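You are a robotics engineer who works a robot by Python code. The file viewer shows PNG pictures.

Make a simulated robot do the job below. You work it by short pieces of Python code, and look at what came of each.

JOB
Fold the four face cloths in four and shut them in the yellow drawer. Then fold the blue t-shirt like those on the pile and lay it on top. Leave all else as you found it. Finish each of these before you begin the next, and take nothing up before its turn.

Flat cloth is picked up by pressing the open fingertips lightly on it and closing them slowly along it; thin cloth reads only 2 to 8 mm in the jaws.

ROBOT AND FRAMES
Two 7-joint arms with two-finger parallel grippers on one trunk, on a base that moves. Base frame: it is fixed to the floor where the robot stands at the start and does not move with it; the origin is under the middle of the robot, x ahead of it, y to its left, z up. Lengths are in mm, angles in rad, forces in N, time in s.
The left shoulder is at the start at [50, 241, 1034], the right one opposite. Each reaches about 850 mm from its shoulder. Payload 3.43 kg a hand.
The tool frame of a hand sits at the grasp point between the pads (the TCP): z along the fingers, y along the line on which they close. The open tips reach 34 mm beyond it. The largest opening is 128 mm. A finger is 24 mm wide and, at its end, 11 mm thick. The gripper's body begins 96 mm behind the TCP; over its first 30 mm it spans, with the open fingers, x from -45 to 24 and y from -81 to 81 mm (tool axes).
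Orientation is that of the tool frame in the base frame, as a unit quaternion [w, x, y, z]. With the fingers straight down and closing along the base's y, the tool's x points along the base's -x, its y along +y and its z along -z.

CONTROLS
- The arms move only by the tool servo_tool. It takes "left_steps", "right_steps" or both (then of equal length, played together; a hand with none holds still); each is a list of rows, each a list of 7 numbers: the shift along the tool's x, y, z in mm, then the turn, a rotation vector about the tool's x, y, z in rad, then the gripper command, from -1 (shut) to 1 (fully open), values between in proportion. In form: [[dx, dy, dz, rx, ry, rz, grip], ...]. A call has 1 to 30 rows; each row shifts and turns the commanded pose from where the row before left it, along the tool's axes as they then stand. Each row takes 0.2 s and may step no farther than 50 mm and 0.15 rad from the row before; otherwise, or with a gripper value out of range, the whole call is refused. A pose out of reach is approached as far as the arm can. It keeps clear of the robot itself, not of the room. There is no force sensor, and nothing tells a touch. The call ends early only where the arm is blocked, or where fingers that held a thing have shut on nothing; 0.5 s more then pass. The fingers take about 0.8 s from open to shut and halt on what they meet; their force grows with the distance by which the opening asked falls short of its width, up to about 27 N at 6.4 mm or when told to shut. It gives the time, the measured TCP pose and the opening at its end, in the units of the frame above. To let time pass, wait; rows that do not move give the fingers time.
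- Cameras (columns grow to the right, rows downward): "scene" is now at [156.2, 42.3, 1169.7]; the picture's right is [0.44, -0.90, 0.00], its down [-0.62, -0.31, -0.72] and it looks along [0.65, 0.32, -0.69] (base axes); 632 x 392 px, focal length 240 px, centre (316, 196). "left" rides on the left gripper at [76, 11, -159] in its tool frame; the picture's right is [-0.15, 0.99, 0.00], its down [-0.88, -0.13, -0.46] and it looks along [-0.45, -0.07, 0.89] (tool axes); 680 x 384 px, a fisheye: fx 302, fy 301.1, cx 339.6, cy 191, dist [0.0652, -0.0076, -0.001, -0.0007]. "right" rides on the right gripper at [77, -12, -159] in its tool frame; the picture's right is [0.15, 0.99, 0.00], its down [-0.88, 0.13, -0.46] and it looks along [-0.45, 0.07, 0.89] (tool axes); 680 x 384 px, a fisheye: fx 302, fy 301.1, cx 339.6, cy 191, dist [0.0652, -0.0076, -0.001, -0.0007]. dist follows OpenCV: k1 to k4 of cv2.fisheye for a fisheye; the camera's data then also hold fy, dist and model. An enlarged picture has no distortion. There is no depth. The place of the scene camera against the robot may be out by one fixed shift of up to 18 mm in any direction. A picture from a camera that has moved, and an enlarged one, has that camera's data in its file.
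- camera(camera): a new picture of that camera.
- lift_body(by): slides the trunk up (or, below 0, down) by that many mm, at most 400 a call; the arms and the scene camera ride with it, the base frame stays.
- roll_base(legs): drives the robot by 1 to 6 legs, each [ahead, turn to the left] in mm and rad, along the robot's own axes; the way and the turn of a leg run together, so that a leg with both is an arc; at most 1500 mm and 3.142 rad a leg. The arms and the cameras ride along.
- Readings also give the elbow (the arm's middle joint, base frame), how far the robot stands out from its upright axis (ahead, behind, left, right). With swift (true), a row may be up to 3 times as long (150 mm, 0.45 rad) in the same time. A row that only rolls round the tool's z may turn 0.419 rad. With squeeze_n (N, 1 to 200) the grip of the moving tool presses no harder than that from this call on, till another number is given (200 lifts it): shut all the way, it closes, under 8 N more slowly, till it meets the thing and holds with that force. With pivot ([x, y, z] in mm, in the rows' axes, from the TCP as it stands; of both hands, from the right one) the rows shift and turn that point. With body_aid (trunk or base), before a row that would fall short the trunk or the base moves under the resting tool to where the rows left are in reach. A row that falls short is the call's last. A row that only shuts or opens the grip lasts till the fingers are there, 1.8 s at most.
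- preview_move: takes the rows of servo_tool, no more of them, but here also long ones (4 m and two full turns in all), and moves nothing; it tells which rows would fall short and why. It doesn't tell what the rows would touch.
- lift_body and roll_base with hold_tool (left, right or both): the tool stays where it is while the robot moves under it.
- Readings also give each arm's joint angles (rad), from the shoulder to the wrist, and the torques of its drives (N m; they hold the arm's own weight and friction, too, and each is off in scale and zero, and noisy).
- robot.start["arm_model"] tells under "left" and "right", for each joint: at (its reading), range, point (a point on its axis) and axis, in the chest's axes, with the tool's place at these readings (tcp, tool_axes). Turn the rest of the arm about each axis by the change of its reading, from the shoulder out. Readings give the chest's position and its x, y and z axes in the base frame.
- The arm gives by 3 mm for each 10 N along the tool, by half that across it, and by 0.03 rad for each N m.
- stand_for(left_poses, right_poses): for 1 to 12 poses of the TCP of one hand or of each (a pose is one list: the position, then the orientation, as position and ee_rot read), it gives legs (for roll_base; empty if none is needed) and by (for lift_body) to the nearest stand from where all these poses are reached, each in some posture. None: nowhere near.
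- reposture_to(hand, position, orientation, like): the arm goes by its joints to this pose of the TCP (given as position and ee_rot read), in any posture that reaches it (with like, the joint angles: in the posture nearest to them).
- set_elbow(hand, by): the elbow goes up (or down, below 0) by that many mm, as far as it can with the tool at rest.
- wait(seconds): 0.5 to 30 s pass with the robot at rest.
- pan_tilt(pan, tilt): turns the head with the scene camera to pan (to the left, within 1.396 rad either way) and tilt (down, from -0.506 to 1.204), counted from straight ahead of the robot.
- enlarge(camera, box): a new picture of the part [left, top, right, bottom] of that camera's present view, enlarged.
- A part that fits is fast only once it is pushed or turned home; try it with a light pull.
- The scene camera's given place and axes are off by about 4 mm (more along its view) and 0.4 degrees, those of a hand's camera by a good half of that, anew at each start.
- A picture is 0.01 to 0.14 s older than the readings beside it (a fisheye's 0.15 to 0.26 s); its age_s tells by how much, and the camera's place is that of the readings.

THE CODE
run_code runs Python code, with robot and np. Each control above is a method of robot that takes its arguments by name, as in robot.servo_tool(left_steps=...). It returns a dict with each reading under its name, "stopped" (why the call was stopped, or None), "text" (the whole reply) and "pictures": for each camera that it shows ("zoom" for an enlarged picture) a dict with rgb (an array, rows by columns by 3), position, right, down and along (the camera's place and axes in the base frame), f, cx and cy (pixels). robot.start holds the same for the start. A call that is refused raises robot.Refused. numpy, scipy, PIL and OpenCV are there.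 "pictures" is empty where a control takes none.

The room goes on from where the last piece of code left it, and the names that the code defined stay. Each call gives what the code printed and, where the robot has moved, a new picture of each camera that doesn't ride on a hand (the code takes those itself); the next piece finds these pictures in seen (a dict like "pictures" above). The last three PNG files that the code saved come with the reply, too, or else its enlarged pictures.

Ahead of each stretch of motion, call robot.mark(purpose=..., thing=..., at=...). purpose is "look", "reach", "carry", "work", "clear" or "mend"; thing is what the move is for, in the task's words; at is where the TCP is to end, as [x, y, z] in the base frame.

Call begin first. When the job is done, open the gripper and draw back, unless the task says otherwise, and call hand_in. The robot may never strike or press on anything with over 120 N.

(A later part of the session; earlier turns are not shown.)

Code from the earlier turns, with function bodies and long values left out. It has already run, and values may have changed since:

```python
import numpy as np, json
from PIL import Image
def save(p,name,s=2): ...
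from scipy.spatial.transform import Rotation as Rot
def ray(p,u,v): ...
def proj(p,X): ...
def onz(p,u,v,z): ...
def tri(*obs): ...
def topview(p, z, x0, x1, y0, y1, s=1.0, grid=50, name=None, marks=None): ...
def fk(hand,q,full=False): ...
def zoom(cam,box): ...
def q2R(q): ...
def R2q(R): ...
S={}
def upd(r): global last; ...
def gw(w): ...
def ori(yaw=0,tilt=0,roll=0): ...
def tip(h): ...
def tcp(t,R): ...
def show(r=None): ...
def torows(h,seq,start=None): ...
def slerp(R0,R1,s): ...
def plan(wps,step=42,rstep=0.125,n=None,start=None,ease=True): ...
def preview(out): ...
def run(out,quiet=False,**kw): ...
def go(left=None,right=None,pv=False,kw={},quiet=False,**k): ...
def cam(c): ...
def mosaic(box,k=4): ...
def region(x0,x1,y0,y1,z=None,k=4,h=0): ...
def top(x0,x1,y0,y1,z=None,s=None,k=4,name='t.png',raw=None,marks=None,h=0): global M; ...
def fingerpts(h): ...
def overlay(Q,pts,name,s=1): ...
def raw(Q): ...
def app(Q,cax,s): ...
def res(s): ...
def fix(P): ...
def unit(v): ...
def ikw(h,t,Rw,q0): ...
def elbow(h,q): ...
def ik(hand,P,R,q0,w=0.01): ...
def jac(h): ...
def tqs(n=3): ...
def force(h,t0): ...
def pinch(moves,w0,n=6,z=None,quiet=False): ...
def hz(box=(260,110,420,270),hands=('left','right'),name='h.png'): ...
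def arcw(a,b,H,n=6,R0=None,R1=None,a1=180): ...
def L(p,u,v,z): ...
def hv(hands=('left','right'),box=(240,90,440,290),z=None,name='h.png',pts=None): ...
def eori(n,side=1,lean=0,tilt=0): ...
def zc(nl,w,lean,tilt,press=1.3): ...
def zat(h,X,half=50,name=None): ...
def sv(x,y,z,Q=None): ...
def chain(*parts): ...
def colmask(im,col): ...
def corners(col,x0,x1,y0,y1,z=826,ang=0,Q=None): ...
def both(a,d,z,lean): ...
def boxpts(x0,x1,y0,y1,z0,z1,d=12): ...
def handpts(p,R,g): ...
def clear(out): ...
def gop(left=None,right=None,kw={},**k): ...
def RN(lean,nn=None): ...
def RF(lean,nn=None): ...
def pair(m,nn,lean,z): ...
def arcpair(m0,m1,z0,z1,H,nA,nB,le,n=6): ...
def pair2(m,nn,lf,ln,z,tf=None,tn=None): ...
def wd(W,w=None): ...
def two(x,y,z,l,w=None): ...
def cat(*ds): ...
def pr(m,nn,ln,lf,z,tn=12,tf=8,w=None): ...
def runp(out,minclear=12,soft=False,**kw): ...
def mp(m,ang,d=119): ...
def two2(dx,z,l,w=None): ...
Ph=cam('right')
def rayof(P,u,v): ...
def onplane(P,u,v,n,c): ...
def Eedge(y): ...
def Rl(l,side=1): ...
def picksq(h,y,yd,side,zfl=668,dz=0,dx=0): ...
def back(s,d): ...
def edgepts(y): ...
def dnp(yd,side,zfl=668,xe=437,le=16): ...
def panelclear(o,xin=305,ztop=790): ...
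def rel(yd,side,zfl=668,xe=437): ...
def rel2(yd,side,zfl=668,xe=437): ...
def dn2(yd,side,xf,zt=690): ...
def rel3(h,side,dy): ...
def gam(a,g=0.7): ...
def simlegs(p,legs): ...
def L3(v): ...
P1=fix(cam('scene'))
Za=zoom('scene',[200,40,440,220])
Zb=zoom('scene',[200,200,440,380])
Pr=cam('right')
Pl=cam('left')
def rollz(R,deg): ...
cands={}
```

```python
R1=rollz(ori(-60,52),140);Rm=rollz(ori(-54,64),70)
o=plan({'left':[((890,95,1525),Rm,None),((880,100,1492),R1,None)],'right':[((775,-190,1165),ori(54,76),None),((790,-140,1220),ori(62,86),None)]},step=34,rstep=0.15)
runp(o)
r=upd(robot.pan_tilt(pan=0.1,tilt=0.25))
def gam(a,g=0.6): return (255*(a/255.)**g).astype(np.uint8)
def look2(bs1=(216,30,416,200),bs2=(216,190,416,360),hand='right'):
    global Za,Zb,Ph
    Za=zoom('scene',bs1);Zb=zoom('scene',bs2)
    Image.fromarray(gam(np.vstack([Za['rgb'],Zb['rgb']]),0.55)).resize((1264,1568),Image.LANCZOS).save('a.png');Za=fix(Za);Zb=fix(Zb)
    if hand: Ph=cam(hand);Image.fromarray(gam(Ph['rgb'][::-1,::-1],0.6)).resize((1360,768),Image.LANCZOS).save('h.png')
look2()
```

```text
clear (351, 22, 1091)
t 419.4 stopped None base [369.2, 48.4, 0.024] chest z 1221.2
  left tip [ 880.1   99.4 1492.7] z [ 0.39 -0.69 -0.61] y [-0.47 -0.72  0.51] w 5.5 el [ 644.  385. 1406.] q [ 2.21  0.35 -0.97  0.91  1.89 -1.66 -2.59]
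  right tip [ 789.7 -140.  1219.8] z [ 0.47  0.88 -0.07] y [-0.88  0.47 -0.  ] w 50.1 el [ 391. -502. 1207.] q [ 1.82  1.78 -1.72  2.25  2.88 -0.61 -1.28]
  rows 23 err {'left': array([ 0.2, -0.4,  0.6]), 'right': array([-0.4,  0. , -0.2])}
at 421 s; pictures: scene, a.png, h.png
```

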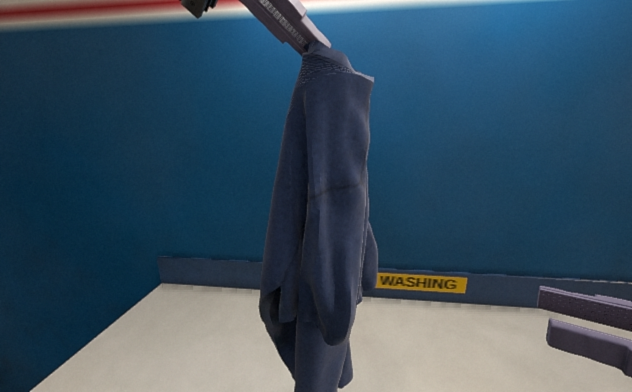

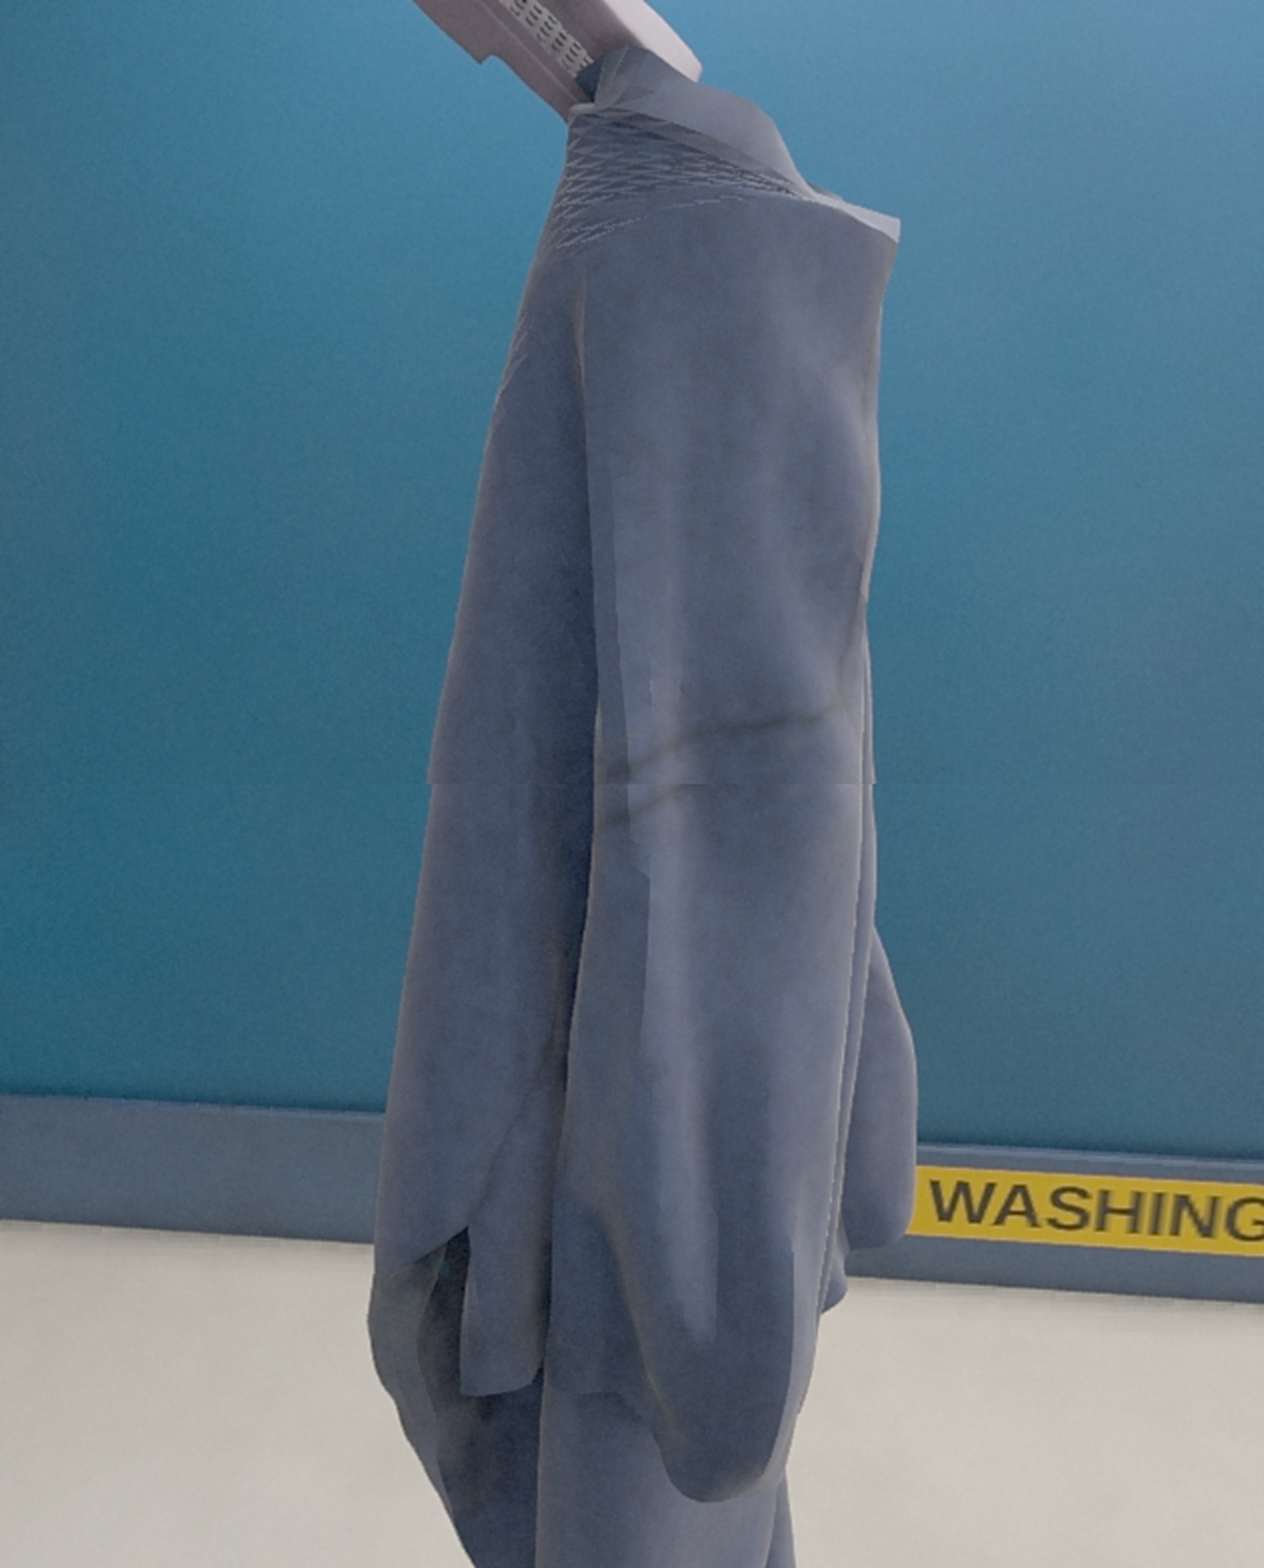

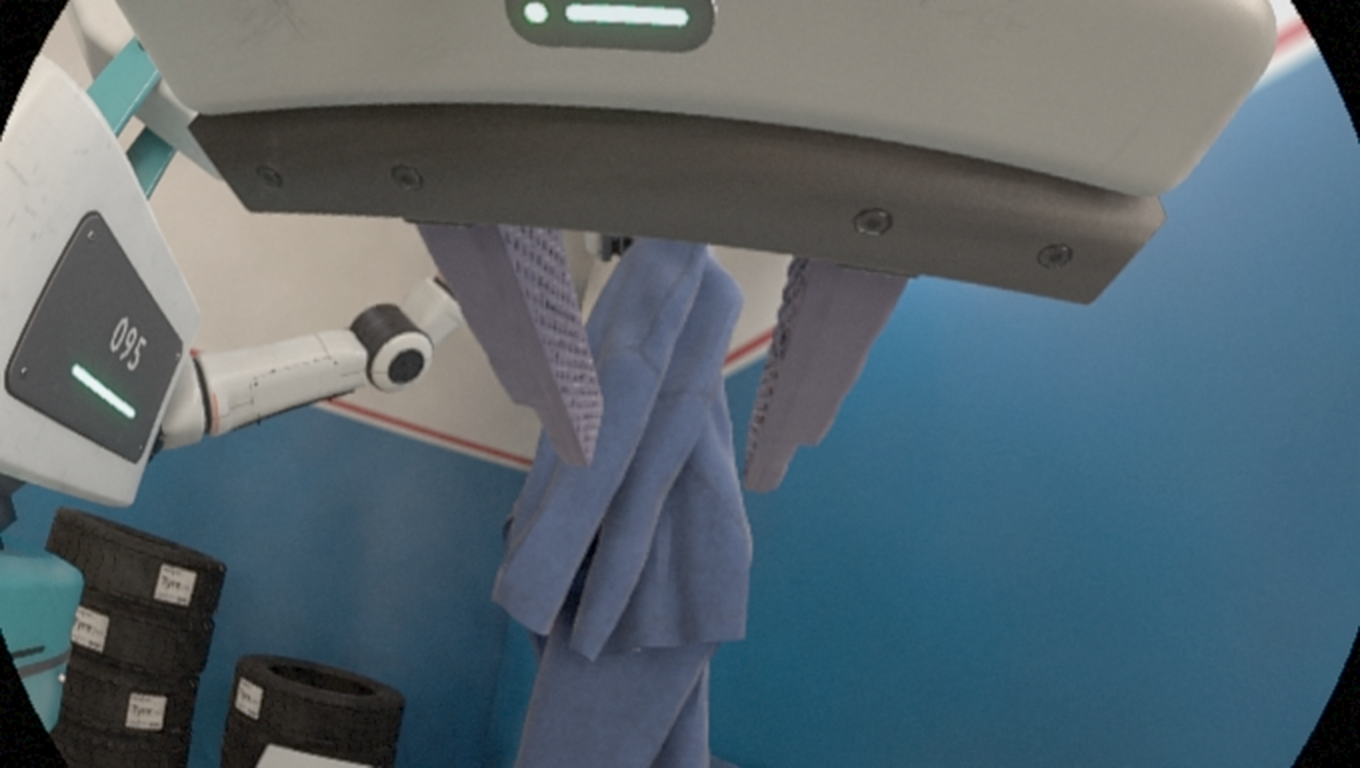

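```python
Zr=zoom('right',[270,110,430,275]);Zr2=zoom('right',[285,35,445,195])
def cl(a):
    import cv2
    l=cv2.cvtColor(a,cv2.COLOR_RGB2LAB);l[...,0]=cv2.createCLAHE(3.0,(3,3)).apply(cv2.GaussianBlur(l[...,0],(0,0),0.8));return cv2.cvtColor(l,cv2.COLOR_LAB2RGB)
Image.fromarray(cl(np.ascontiguousarray(np.hstack([Zr['rgb'][::-1,::-1],Zr2['rgb'][::-1,::-1]])))).save('h.png')
Zs=zoom('scene',[275,120,395,260]);Image.fromarray(cl(gam(Zs['rgb']))).resize((1264,784),Image.LANCZOS).save('a.png');Zs=fix(Zs)
print(Zr['rgb'].shape)
```

```text
(680, 680, 3)
at 421 s; pictures: h.png, a.png
```

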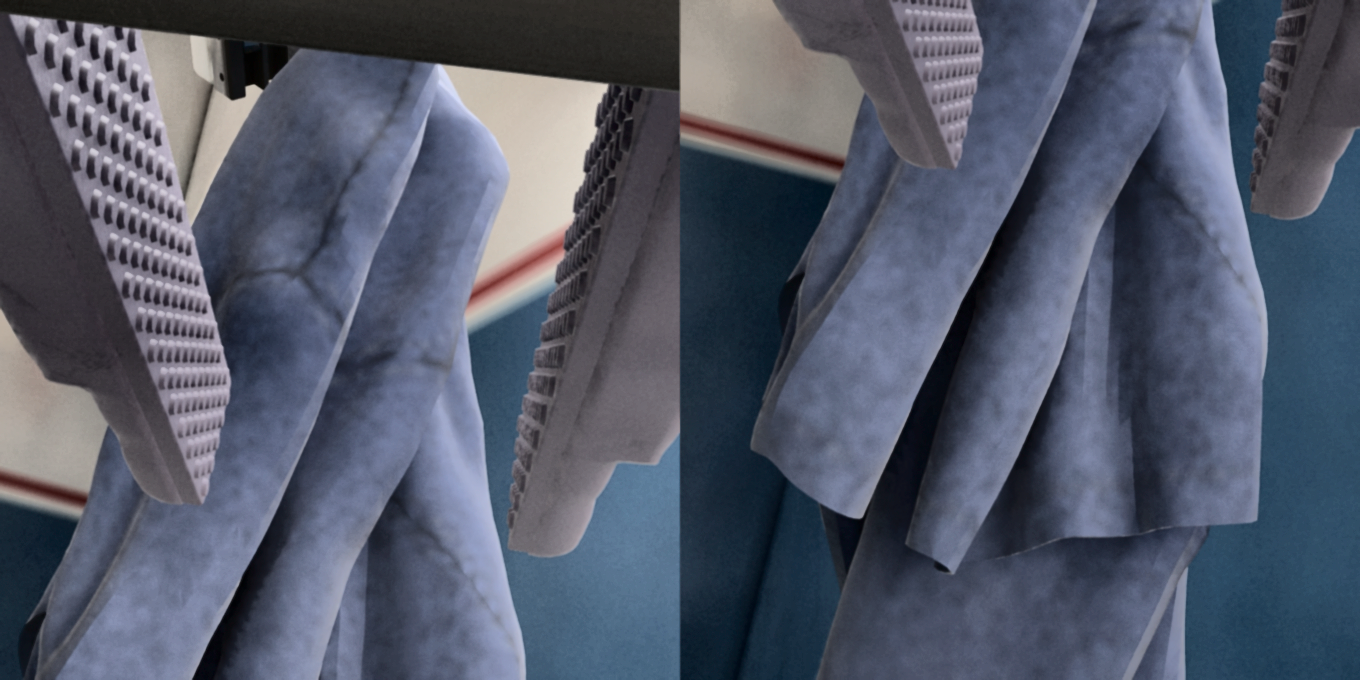

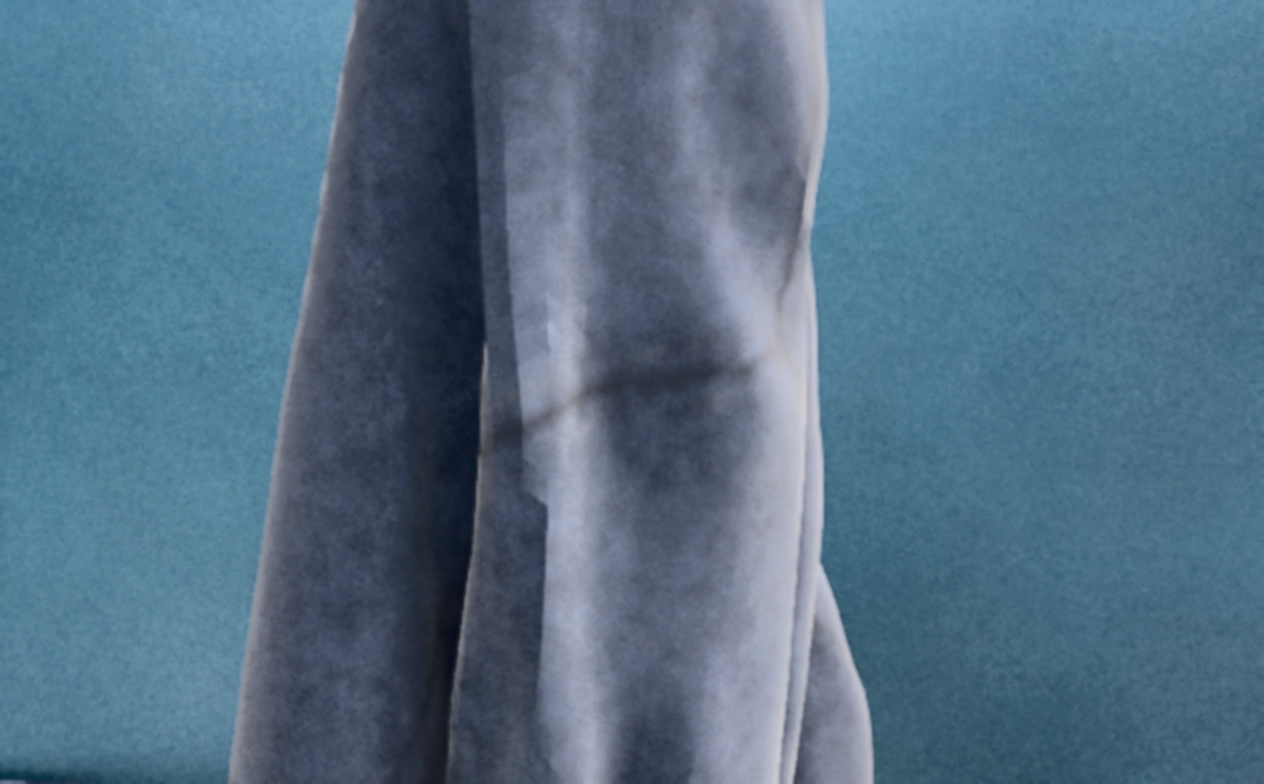

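```python
def fl(Z,u,v): return (Z,679-u,679-v)
print('near tip',tri(fl(Zr,302,277),(Zs,765/2,350/2)))
print('near cuff',tri(fl(Zr2,752-680,448),(Zb,705/2,(1498-784)/2)), tri(fl(Zr2,862-680,517),(Zb,775/2,(1465-784)/2)))
print('far cuff?',tri(fl(Zr2,952-680,572),(Zb,822/2,(1312-784)/2)),tri(fl(Zr2,1257-680,520),(Zb,845/2,(1295-784)/2)),tri(fl(Zr2,1257-680,520),(Zb,905/2,(1238-784)/2)))
o_,d_=ray(*fl(Zr,447,370));print(o_,d_)
for s in range(360,480,15): print(s,(o_+s*d_).round())
o_,d_=ray(*fl(Zr,340,372));print([(o_+s*d_).round() for s in (390,410)])
print([onplane(Zs,u/2,v/2,[1,0,0],x).round() for u,v in [(822,400),(803,400),(483,440)] for x in (860,900)])
```

```text
near tip (array([ 834.2,   50.3, 1342.2]), [0.8, 0.8])
near cuff (array([ 778.8,   77.4, 1155.3]), [0.3, 0.3]) (array([ 811.4,   58.8, 1139.3]), [2.2, 2.2])
far cuff? (array([ 850.4,   46.9, 1140.7]), [14.0, 14.0]) (array([ 917. ,   25.4, 1141.2]), [22.8, 22.8]) (array([ 917.6,    9.2, 1151.2]), [9.1, 9.1])
[ 706.1 -320.5 1157.9] [0.42727227 0.82268389 0.37500616]
360 [ 860.  -24. 1293.]
375 [ 866.  -12. 1299.]
390 [ 873.    0. 1304.]
405 [ 879.   13. 1310.]
420 [ 886.   25. 1315.]
435 [ 892.   37. 1321.]
450 [ 898.   50. 1327.]
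465 [ 905.   62. 1332.]
[array([ 842.,   17., 1298.]), array([ 849.,   34., 1306.])]
[array([ 860.,   36., 1325.]), array([ 900.,   32., 1316.]), array([ 860.,   40., 1325.]), array([ 900.,   37., 1316.]), array([ 860.,  117., 1313.]), array([ 900.,  123., 1302.])]
at 421 s; pictures: none, as the robot has not moved
```

```python
Rg=ori(88,84)
robot.mark(purpose='reach',thing='blue t-shirt',at=tcp([886,65,1333],Rg).round().tolist())
o=plan({'right':[((850,-85,1300),ori(78,85),58),((884,-25,1338),Rg,62)]},step=34)
print(preview(o),clear(o))
runp(o)
Zr3=zoom('right',[250,80,440,275]);Image.fromarray(cl(np.ascontiguousarray(Zr3['rgb'][::-1,::-1]))).resize((1020,1020),Image.LANCZOS).save('h.png')
```

```text
right hand would fall short: row 3, 4, 5, 6, 7 (row 3: joint 3, 5 at its end (1 is at the shoulder); short by 34.0 mm and 0.087 rad; another posture of the arm reaches the last pose; with body_aid the robot looks for a place from which the rows are in reach) (181, 6, 1146)
NOT RUN: right hand would fall short: row 3, 4, 5, 6, 7 (row 3: joint 3, 5 at its end (1 is at the shoulder); short by 34.0 mm and 0.087 rad; another posture of the arm reaches the last pose; with body_aid the robot looks for a place from which the rows are in reach) clear (181, 6, 1146)
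Traceback (most recent call last):
  File "code144", line 5, in <module>
    runp(o)
    ~~~~^^^
  File "code85", line 7, in runp
    raise RuntimeError('not run')
RuntimeError: not run
at 421 s; pictures: scene
```

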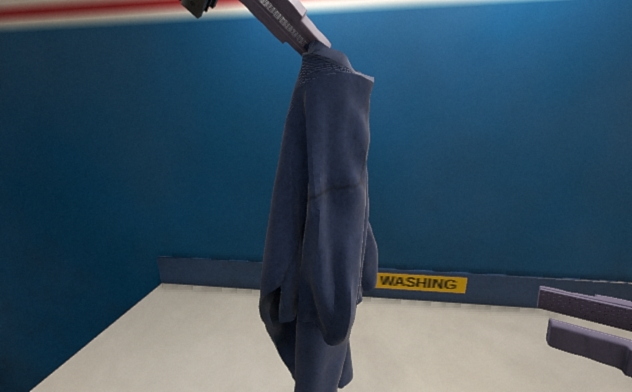

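```python
for yw,tl in [(88,70),(88,62),(88,55),(80,70),(80,62),(72,75)]:
    Rg=ori(yw,tl);g=np.array([886,66,1331.])
    o=plan({'right':[((830,-100,1300),ori((yw+62)/2,(tl+86)/2-6),58),(g-85*Rg[:,2],Rg,62),(g,Rg,62)]},step=34)
    q=S['right']['q']
    for p,R,g_ in o['right']: q,e,er=ikw('right',p+34*R[:,2],R,q)
    print(yw,tl,preview(o)[:150],clear(o),q.round(2))
```

```text
88 70 every row is in reach (138, 9, 1157) [ 1.97  0.69 -1.53  1.39  2.7  -1.01 -0.87]
88 62 every row is in reach (132, 8, 1158) [ 2.03  0.62 -1.53  1.3   2.6  -1.14 -0.78]
88 55 every row is in reach (115, 11, 1156) [ 2.08  0.54 -1.53  1.21  2.53 -1.26 -0.72]
80 70 every row is in reach (135, 9, 1156) [ 2.01  0.77 -1.54  1.56  2.57 -0.84 -0.68]
80 62 every row is in reach (129, 10, 1160) [ 2.07  0.69 -1.54  1.46  2.48 -1.   -0.58]
72 75 every row is in reach (136, 8, 1157) [ 2.02  0.86 -1.58  1.76  2.43 -0.59 -0.5 ]
at 421 s; pictures: scene
```

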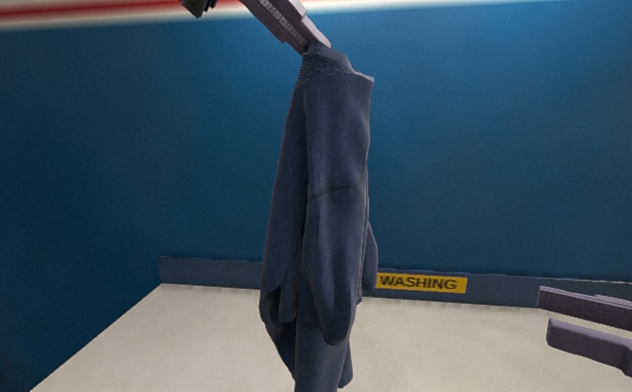

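```python
Rg=ori(87,68);g=np.array([886,66,1331.])
gop(right=[((830,-100,1300),ori(75,72),58),(g-80*Rg[:,2],Rg,62)],step=34)
Zr3=zoom('right',[245,85,435,275]);Image.fromarray(cl(np.ascontiguousarray(Zr3['rgb'][::-1,::-1]))).resize((1020,1020),Image.LANCZOS).save('h.png')
```

```text
clear (151, 7, 1157)
t 423.2 stopped None base [369.2, 48.5, 0.024] chest z 1220.6
  left tip [ 879.5   99.9 1492.4] z [ 0.39 -0.69 -0.61] y [-0.47 -0.72  0.51] w 5.5 el [ 644.  386. 1406.] q [ 2.21  0.35 -0.97  0.91  1.89 -1.66 -2.59]
  right tip [ 881.8   -8.3 1360.7] z [ 0.05  0.93 -0.37] y [-1.    0.05  0.  ] w 62.1 el [ 654. -391. 1298.] q [ 1.88  0.77 -1.25  1.31  2.52 -1.27 -0.75]
  rows 8 err {'right': array([-0.3, -0.2, -0.3])}
at 424 s; pictures: scene, h.png
```

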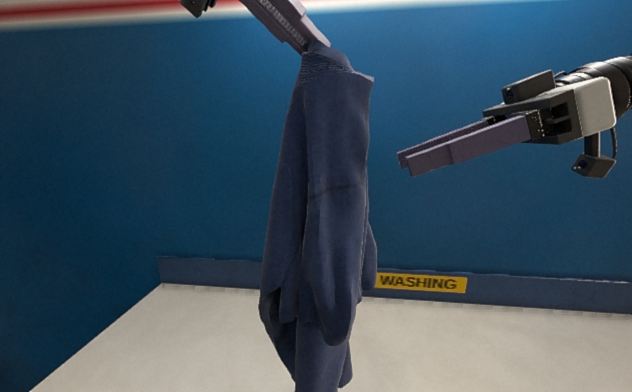

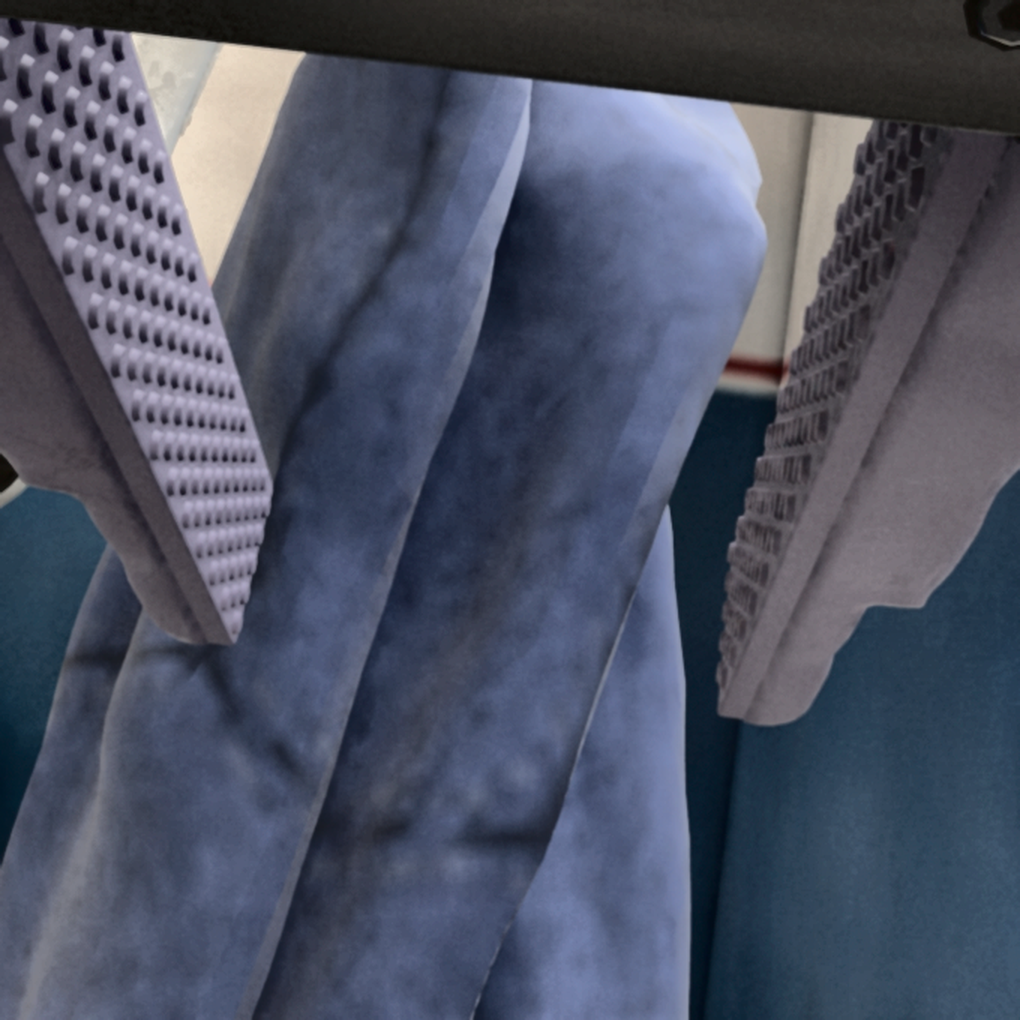

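```python
def f3(u,v): return fl(Zr3,u/1.5,v/1.5)
print('near junction',tri(fl(Zr,302,277),f3(205,655)))
print('far junction',tri(fl(Zr,447,370),f3(548,842)))
print('far seam mid',tri(fl(Zr,395,355),f3(405,828)))
print('near lobe edge',tri(fl(Zr,345,325),f3(318,790)))
print('bulge',tri(fl(Zr,508,178),f3(766,238)))
for y in (35,45,55):
    print(y,[onplane(*f3(u,v),[0,1,0],y).round() for u,v in [(318,830),(548,842),(385,600),(635,600)]])
```

```text
near junction (array([ 832.2,   46.4, 1342. ]), [1.2, 1.2])
far junction (array([ 893. ,   38.5, 1321.3]), [0.5, 0.5])
far seam mid (array([ 870. ,   37.3, 1320. ]), [0.3, 0.3])
near lobe edge (array([ 852.6,   41.6, 1325.1]), [2.2, 2.2])
bulge (array([ 922. ,   66.5, 1431.5]), [2.0, 2.0])
35 [array([ 856.,   35., 1318.]), array([ 893.,   35., 1322.]), array([ 861.,   35., 1357.]), array([ 902.,   35., 1362.])]
45 [array([ 855.,   45., 1317.]), array([ 894.,   45., 1320.]), array([ 861.,   45., 1356.]), array([ 903.,   45., 1362.])]
55 [array([ 854.,   55., 1315.]), array([ 894.,   55., 1318.]), array([ 860.,   55., 1356.]), array([ 904.,   55., 1362.])]
at 424 s; pictures: none, as the robot has not moved
```

```python
g=np.array([886,68,1322.])
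gop(right=[(g-30*Rg[:,2],Rg,56),(g,Rg,56)],step=22)
Zq=zoom('right',[245,85,435,275])
pinch({'right':[-6,0,0]},56,n=5)
Zr3=zoom('right',[245,85,435,275]);Image.fromarray(cl(np.ascontiguousarray(np.hstack([Zq['rgb'][::-1,::-1],Zr3['rgb'][::-1,::-1]])))).save('h.png')
Zs=zoom('scene',[275,120,415,260]);Image.fromarray(cl(gam(Zs['rgb']))).resize((1264,784),Image.LANCZOS).save('a.png')
```

```text
clear (148, 4, 1294)
t 425.2 stopped None base [369.2, 48.5, 0.024] chest z 1220.7
  left tip [ 879.5   99.8 1492.4] z [ 0.39 -0.69 -0.61] y [-0.47 -0.72  0.51] w 5.5 el [ 644.  386. 1406.] q [ 2.21  0.35 -0.97  0.91  1.89 -1.66 -2.59]
  right tip [ 885.9   68.  1322.1] z [ 0.05  0.93 -0.37] y [-1.    0.05  0.  ] w 56.2 el [ 676. -366. 1290.] q [ 1.83  0.68 -1.31  1.41  2.46 -1.07 -0.72]
  rows 5 err {'right': array([-0.1, -0. ,  0.1])}
t 427.9 stopped None base [369.2, 48.5, 0.024] chest z 1220.7
  left tip [ 879.5  100.  1492.4] z [ 0.39 -0.69 -0.61] y [-0.47 -0.72  0.51] w 5.5 el [ 644.  386. 1406.] q [ 2.21  0.35 -0.97  0.91  1.89 -1.66 -2.59]
  right tip [ 880.4   67.8 1322.2] z [ 0.05  0.93 -0.37] y [-1.    0.05  0.  ] w 5.3 el [ 674. -370. 1289.] q [ 1.83  0.69 -1.3   1.44  2.46 -1.06 -0.7 ]
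  rows 7 err {'right': array([ 0.4, -0.2,  0.1])}
at 429 s; pictures: scene, h.png, a.png
```

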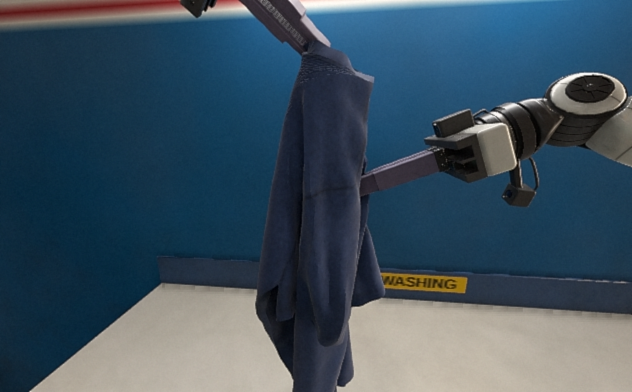

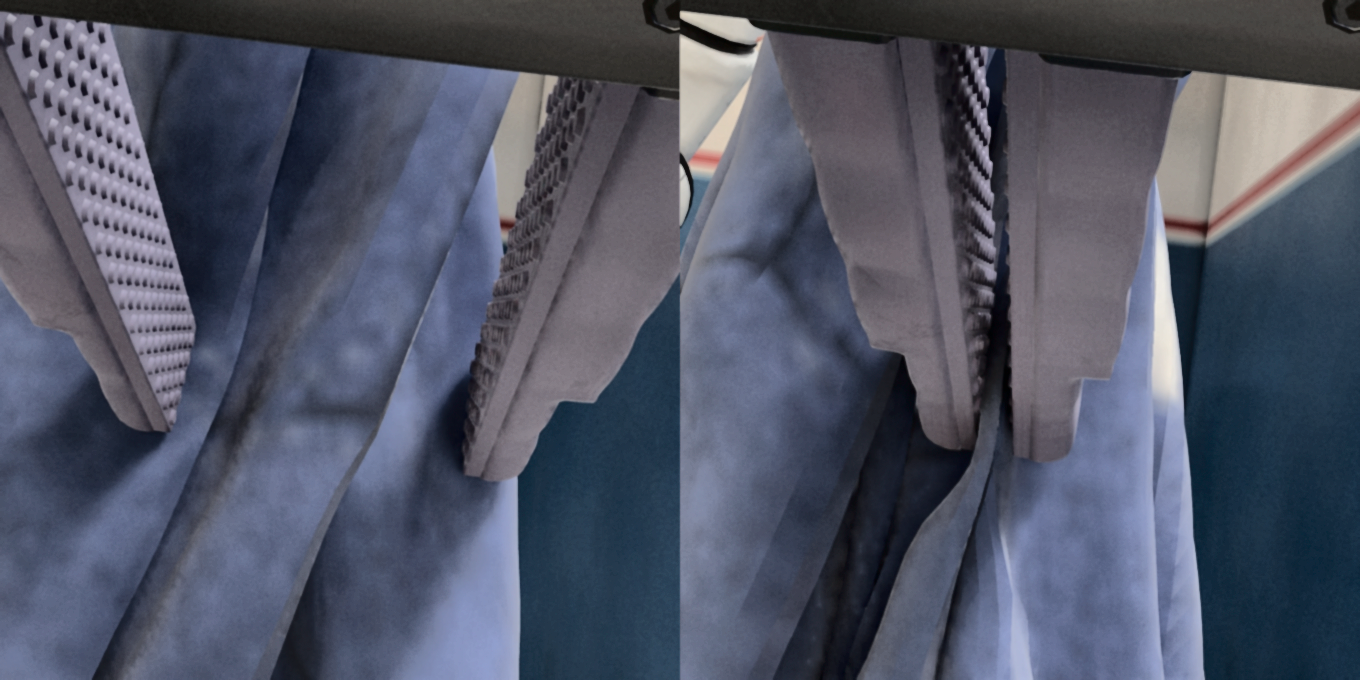

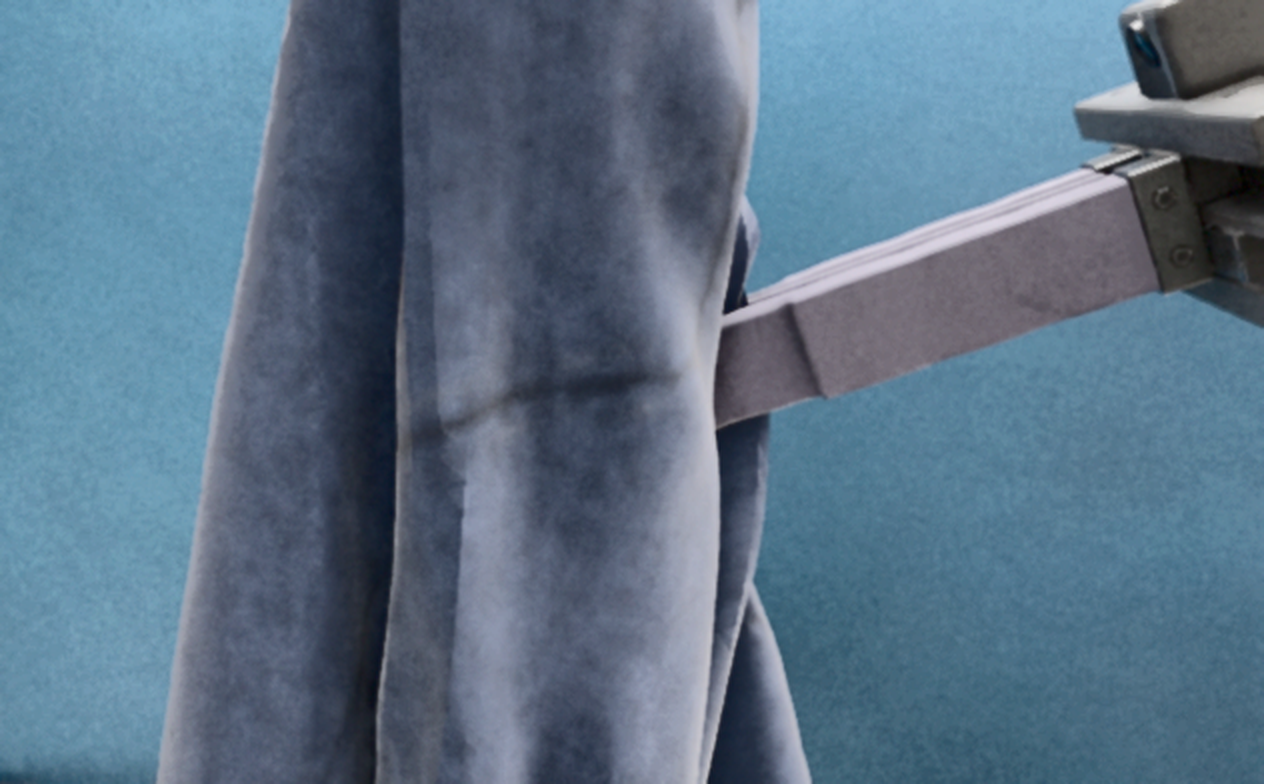

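```python
robot.mark(purpose='work',thing='blue t-shirt',at=[840,-10,1550])
RL0=S['left']['R'];RLn=ori(-55,66)
def midroll(a): return rollz(ori(-60+5*a,52+14*a),140*(1-a))
o=chain(({'right':[((868,-5,1410),ori(80,64),None),((850,5,1535),ori(66,58),None)],'left':[((882,130,1455),midroll(.2),None),((868,95,1405),midroll(.42),None)]},dict(step=28,rstep=.14)),
        ({'right':[(None,None,None)],'left':[((866,100,1403),midroll(.5),36)]},dict(n=2,ease=False)),
        ({'right':[((848,10,1550),None,None),((846,15,1560),None,None)],'left':[((825,190,1385),midroll(.7),45),((760,290,1250),RLn,56)]},dict(step=36,rstep=.14)))
print(preview(o),clear(o))
```

```text
every row is in reach (110, 6, 1229)
at 429 s; pictures: scene
```

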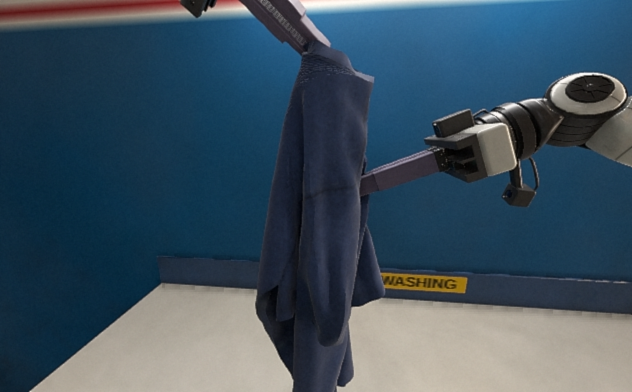

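```python
runp(o)
def look3(name='a.png',cx=316,hw=110):
    global ZS
    ZS=[zoom('scene',[cx-hw,y0,cx+hw,y0+136]) for y0 in (0,128,256)]
    Image.fromarray(cl(gam(np.vstack([z['rgb'] for z in ZS]),0.6))).resize((948,1764),Image.LANCZOS).save(name);ZS=[fix(z) for z in ZS]
def sp(u,v): 
    i=int(v//588);return (ZS[i],u/1.5,(v-588*i)/1.5)
look3(cx=350)
Ph=cam('left');Image.fromarray(gam(Ph['rgb'][::-1,::-1],0.6)).resize((1360,768),Image.LANCZOS).save('h.png')
```

```text
clear (110, 6, 1229)
t 434.6 stopped None base [369.2, 48.4, 0.024] chest z 1220.6
  left tip [ 759.5  290.1 1251.2] z [ 0.53 -0.75 -0.41] y [ 0.82  0.58 -0.  ] w 56.6 el [ 370.  596. 1225.] q [ 1.68  1.74 -1.13  2.17  2.42 -0.99 -0.52]
  right tip [ 846.2   14.6 1559.8] z [ 0.34  0.78 -0.53] y [-0.92  0.4  -0.  ] w 5.3 el [ 610. -285. 1454.] q [ 2.47  0.38 -1.35  0.75  2.31 -1.57 -0.27]
  rows 23 err {'right': array([ 0.2, -0.5, -0.2]), 'left': array([-0.6,  0.1,  1.3])}
at 435 s; pictures: scene, a.png, h.png
```

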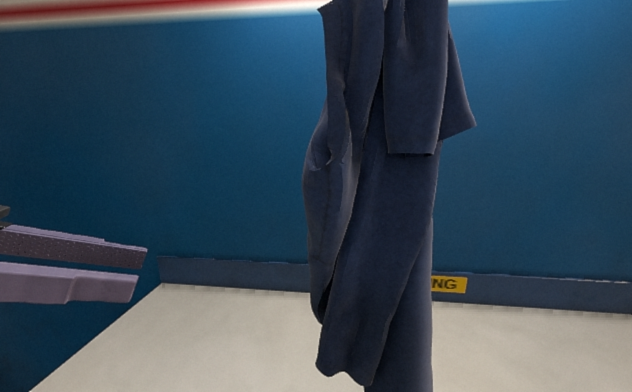

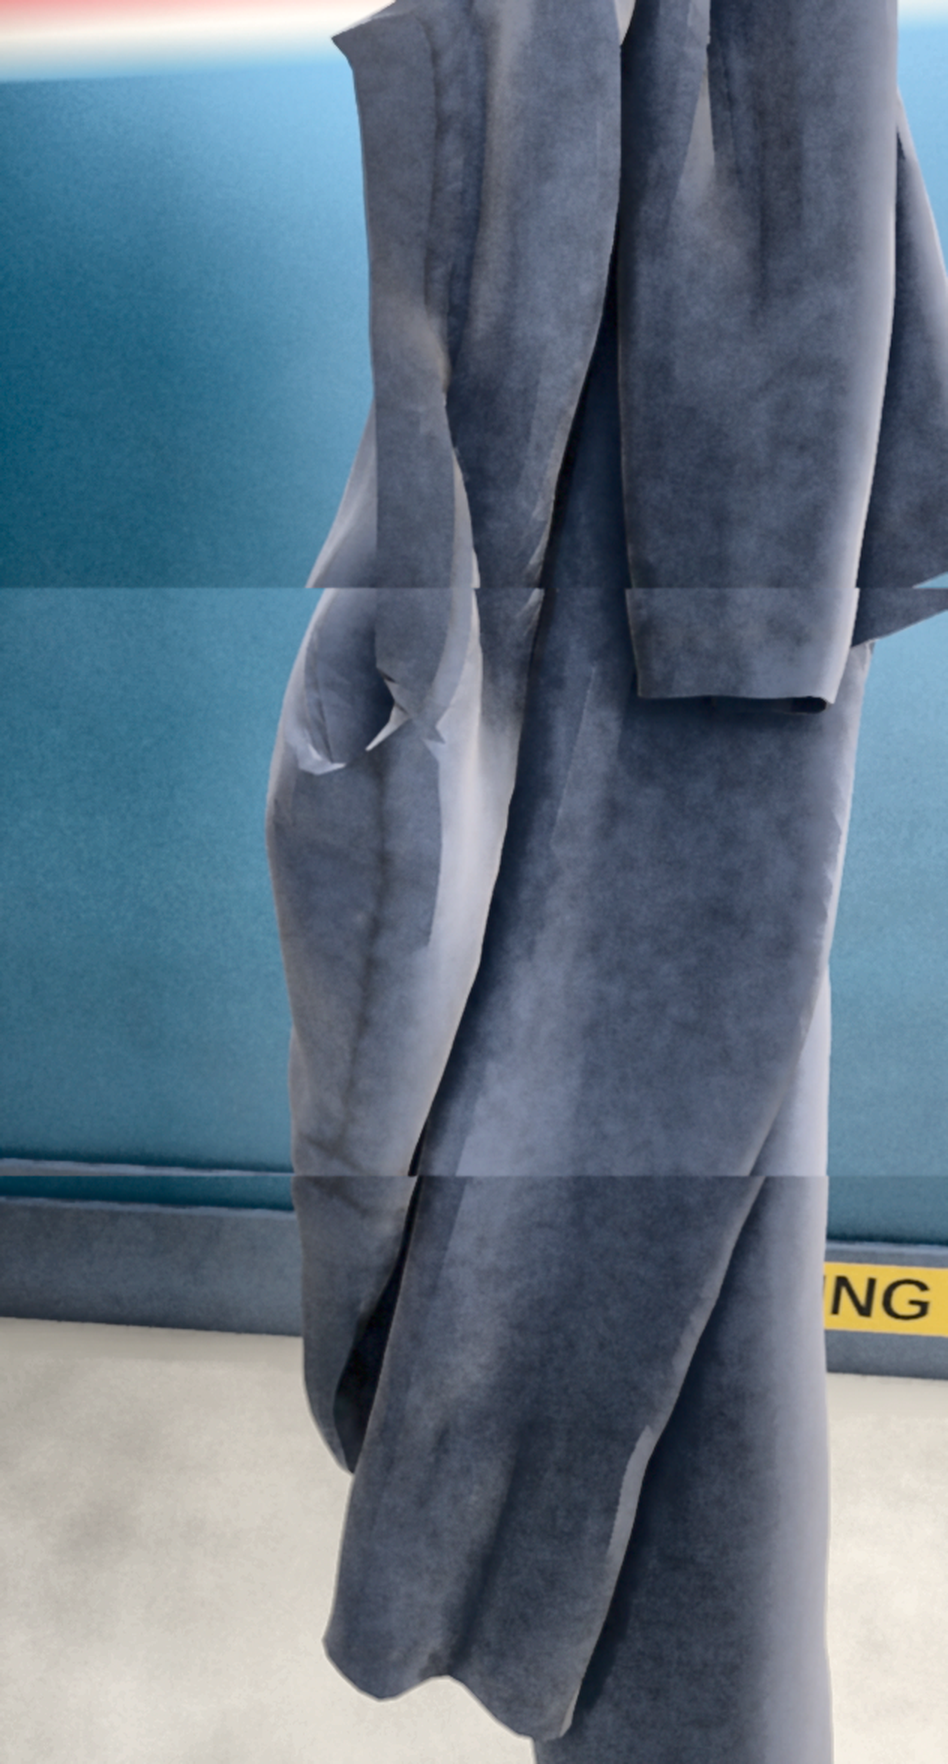

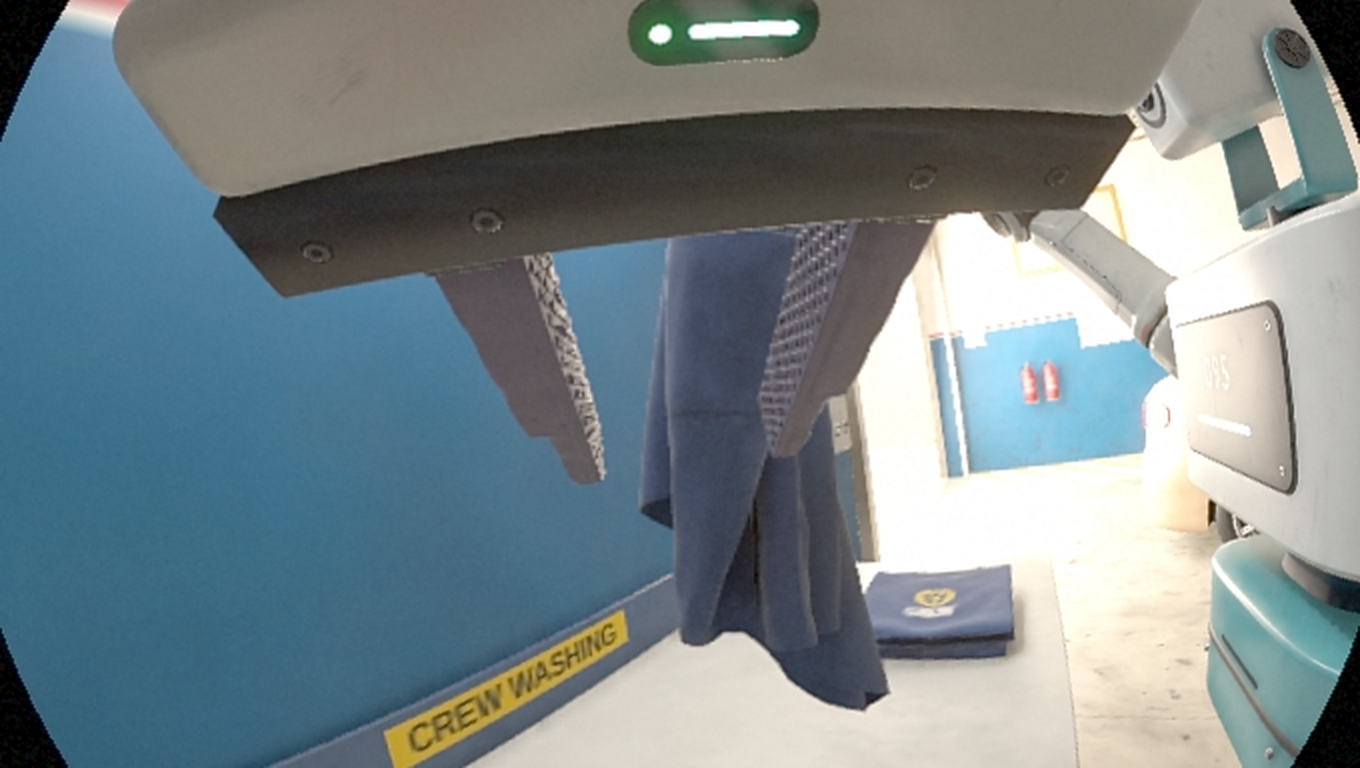

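```python
ZS_top=ZS
r=upd(robot.pan_tilt(pan=0.0,tilt=0.72))
P=fix(cam('scene'));print(proj(P,[[830,10,1200],[830,10,850]]))
Za=zoom('scene',[246,80,426,192]);Zb=zoom('scene',[246,185,426,297])
Image.fromarray(cl(gam(np.vstack([Za['rgb'],Zb['rgb']]),0.6))).resize((1264,1568),Image.LANCZOS).save('a.png');Za=fix(Za);Zb=fix(Zb)
Zl=zoom('left',[215,15,375,175]);Image.fromarray(cl(np.ascontiguousarray(gam(Zl['rgb'])[::-1,::-1]))).resize((1020,1020),Image.LANCZOS).save('h.png')
```

```text
[[354.78699264 131.58624985]
 [339.3272249  274.00432355]]
at 437 s; pictures: scene, a.png, h.png
```

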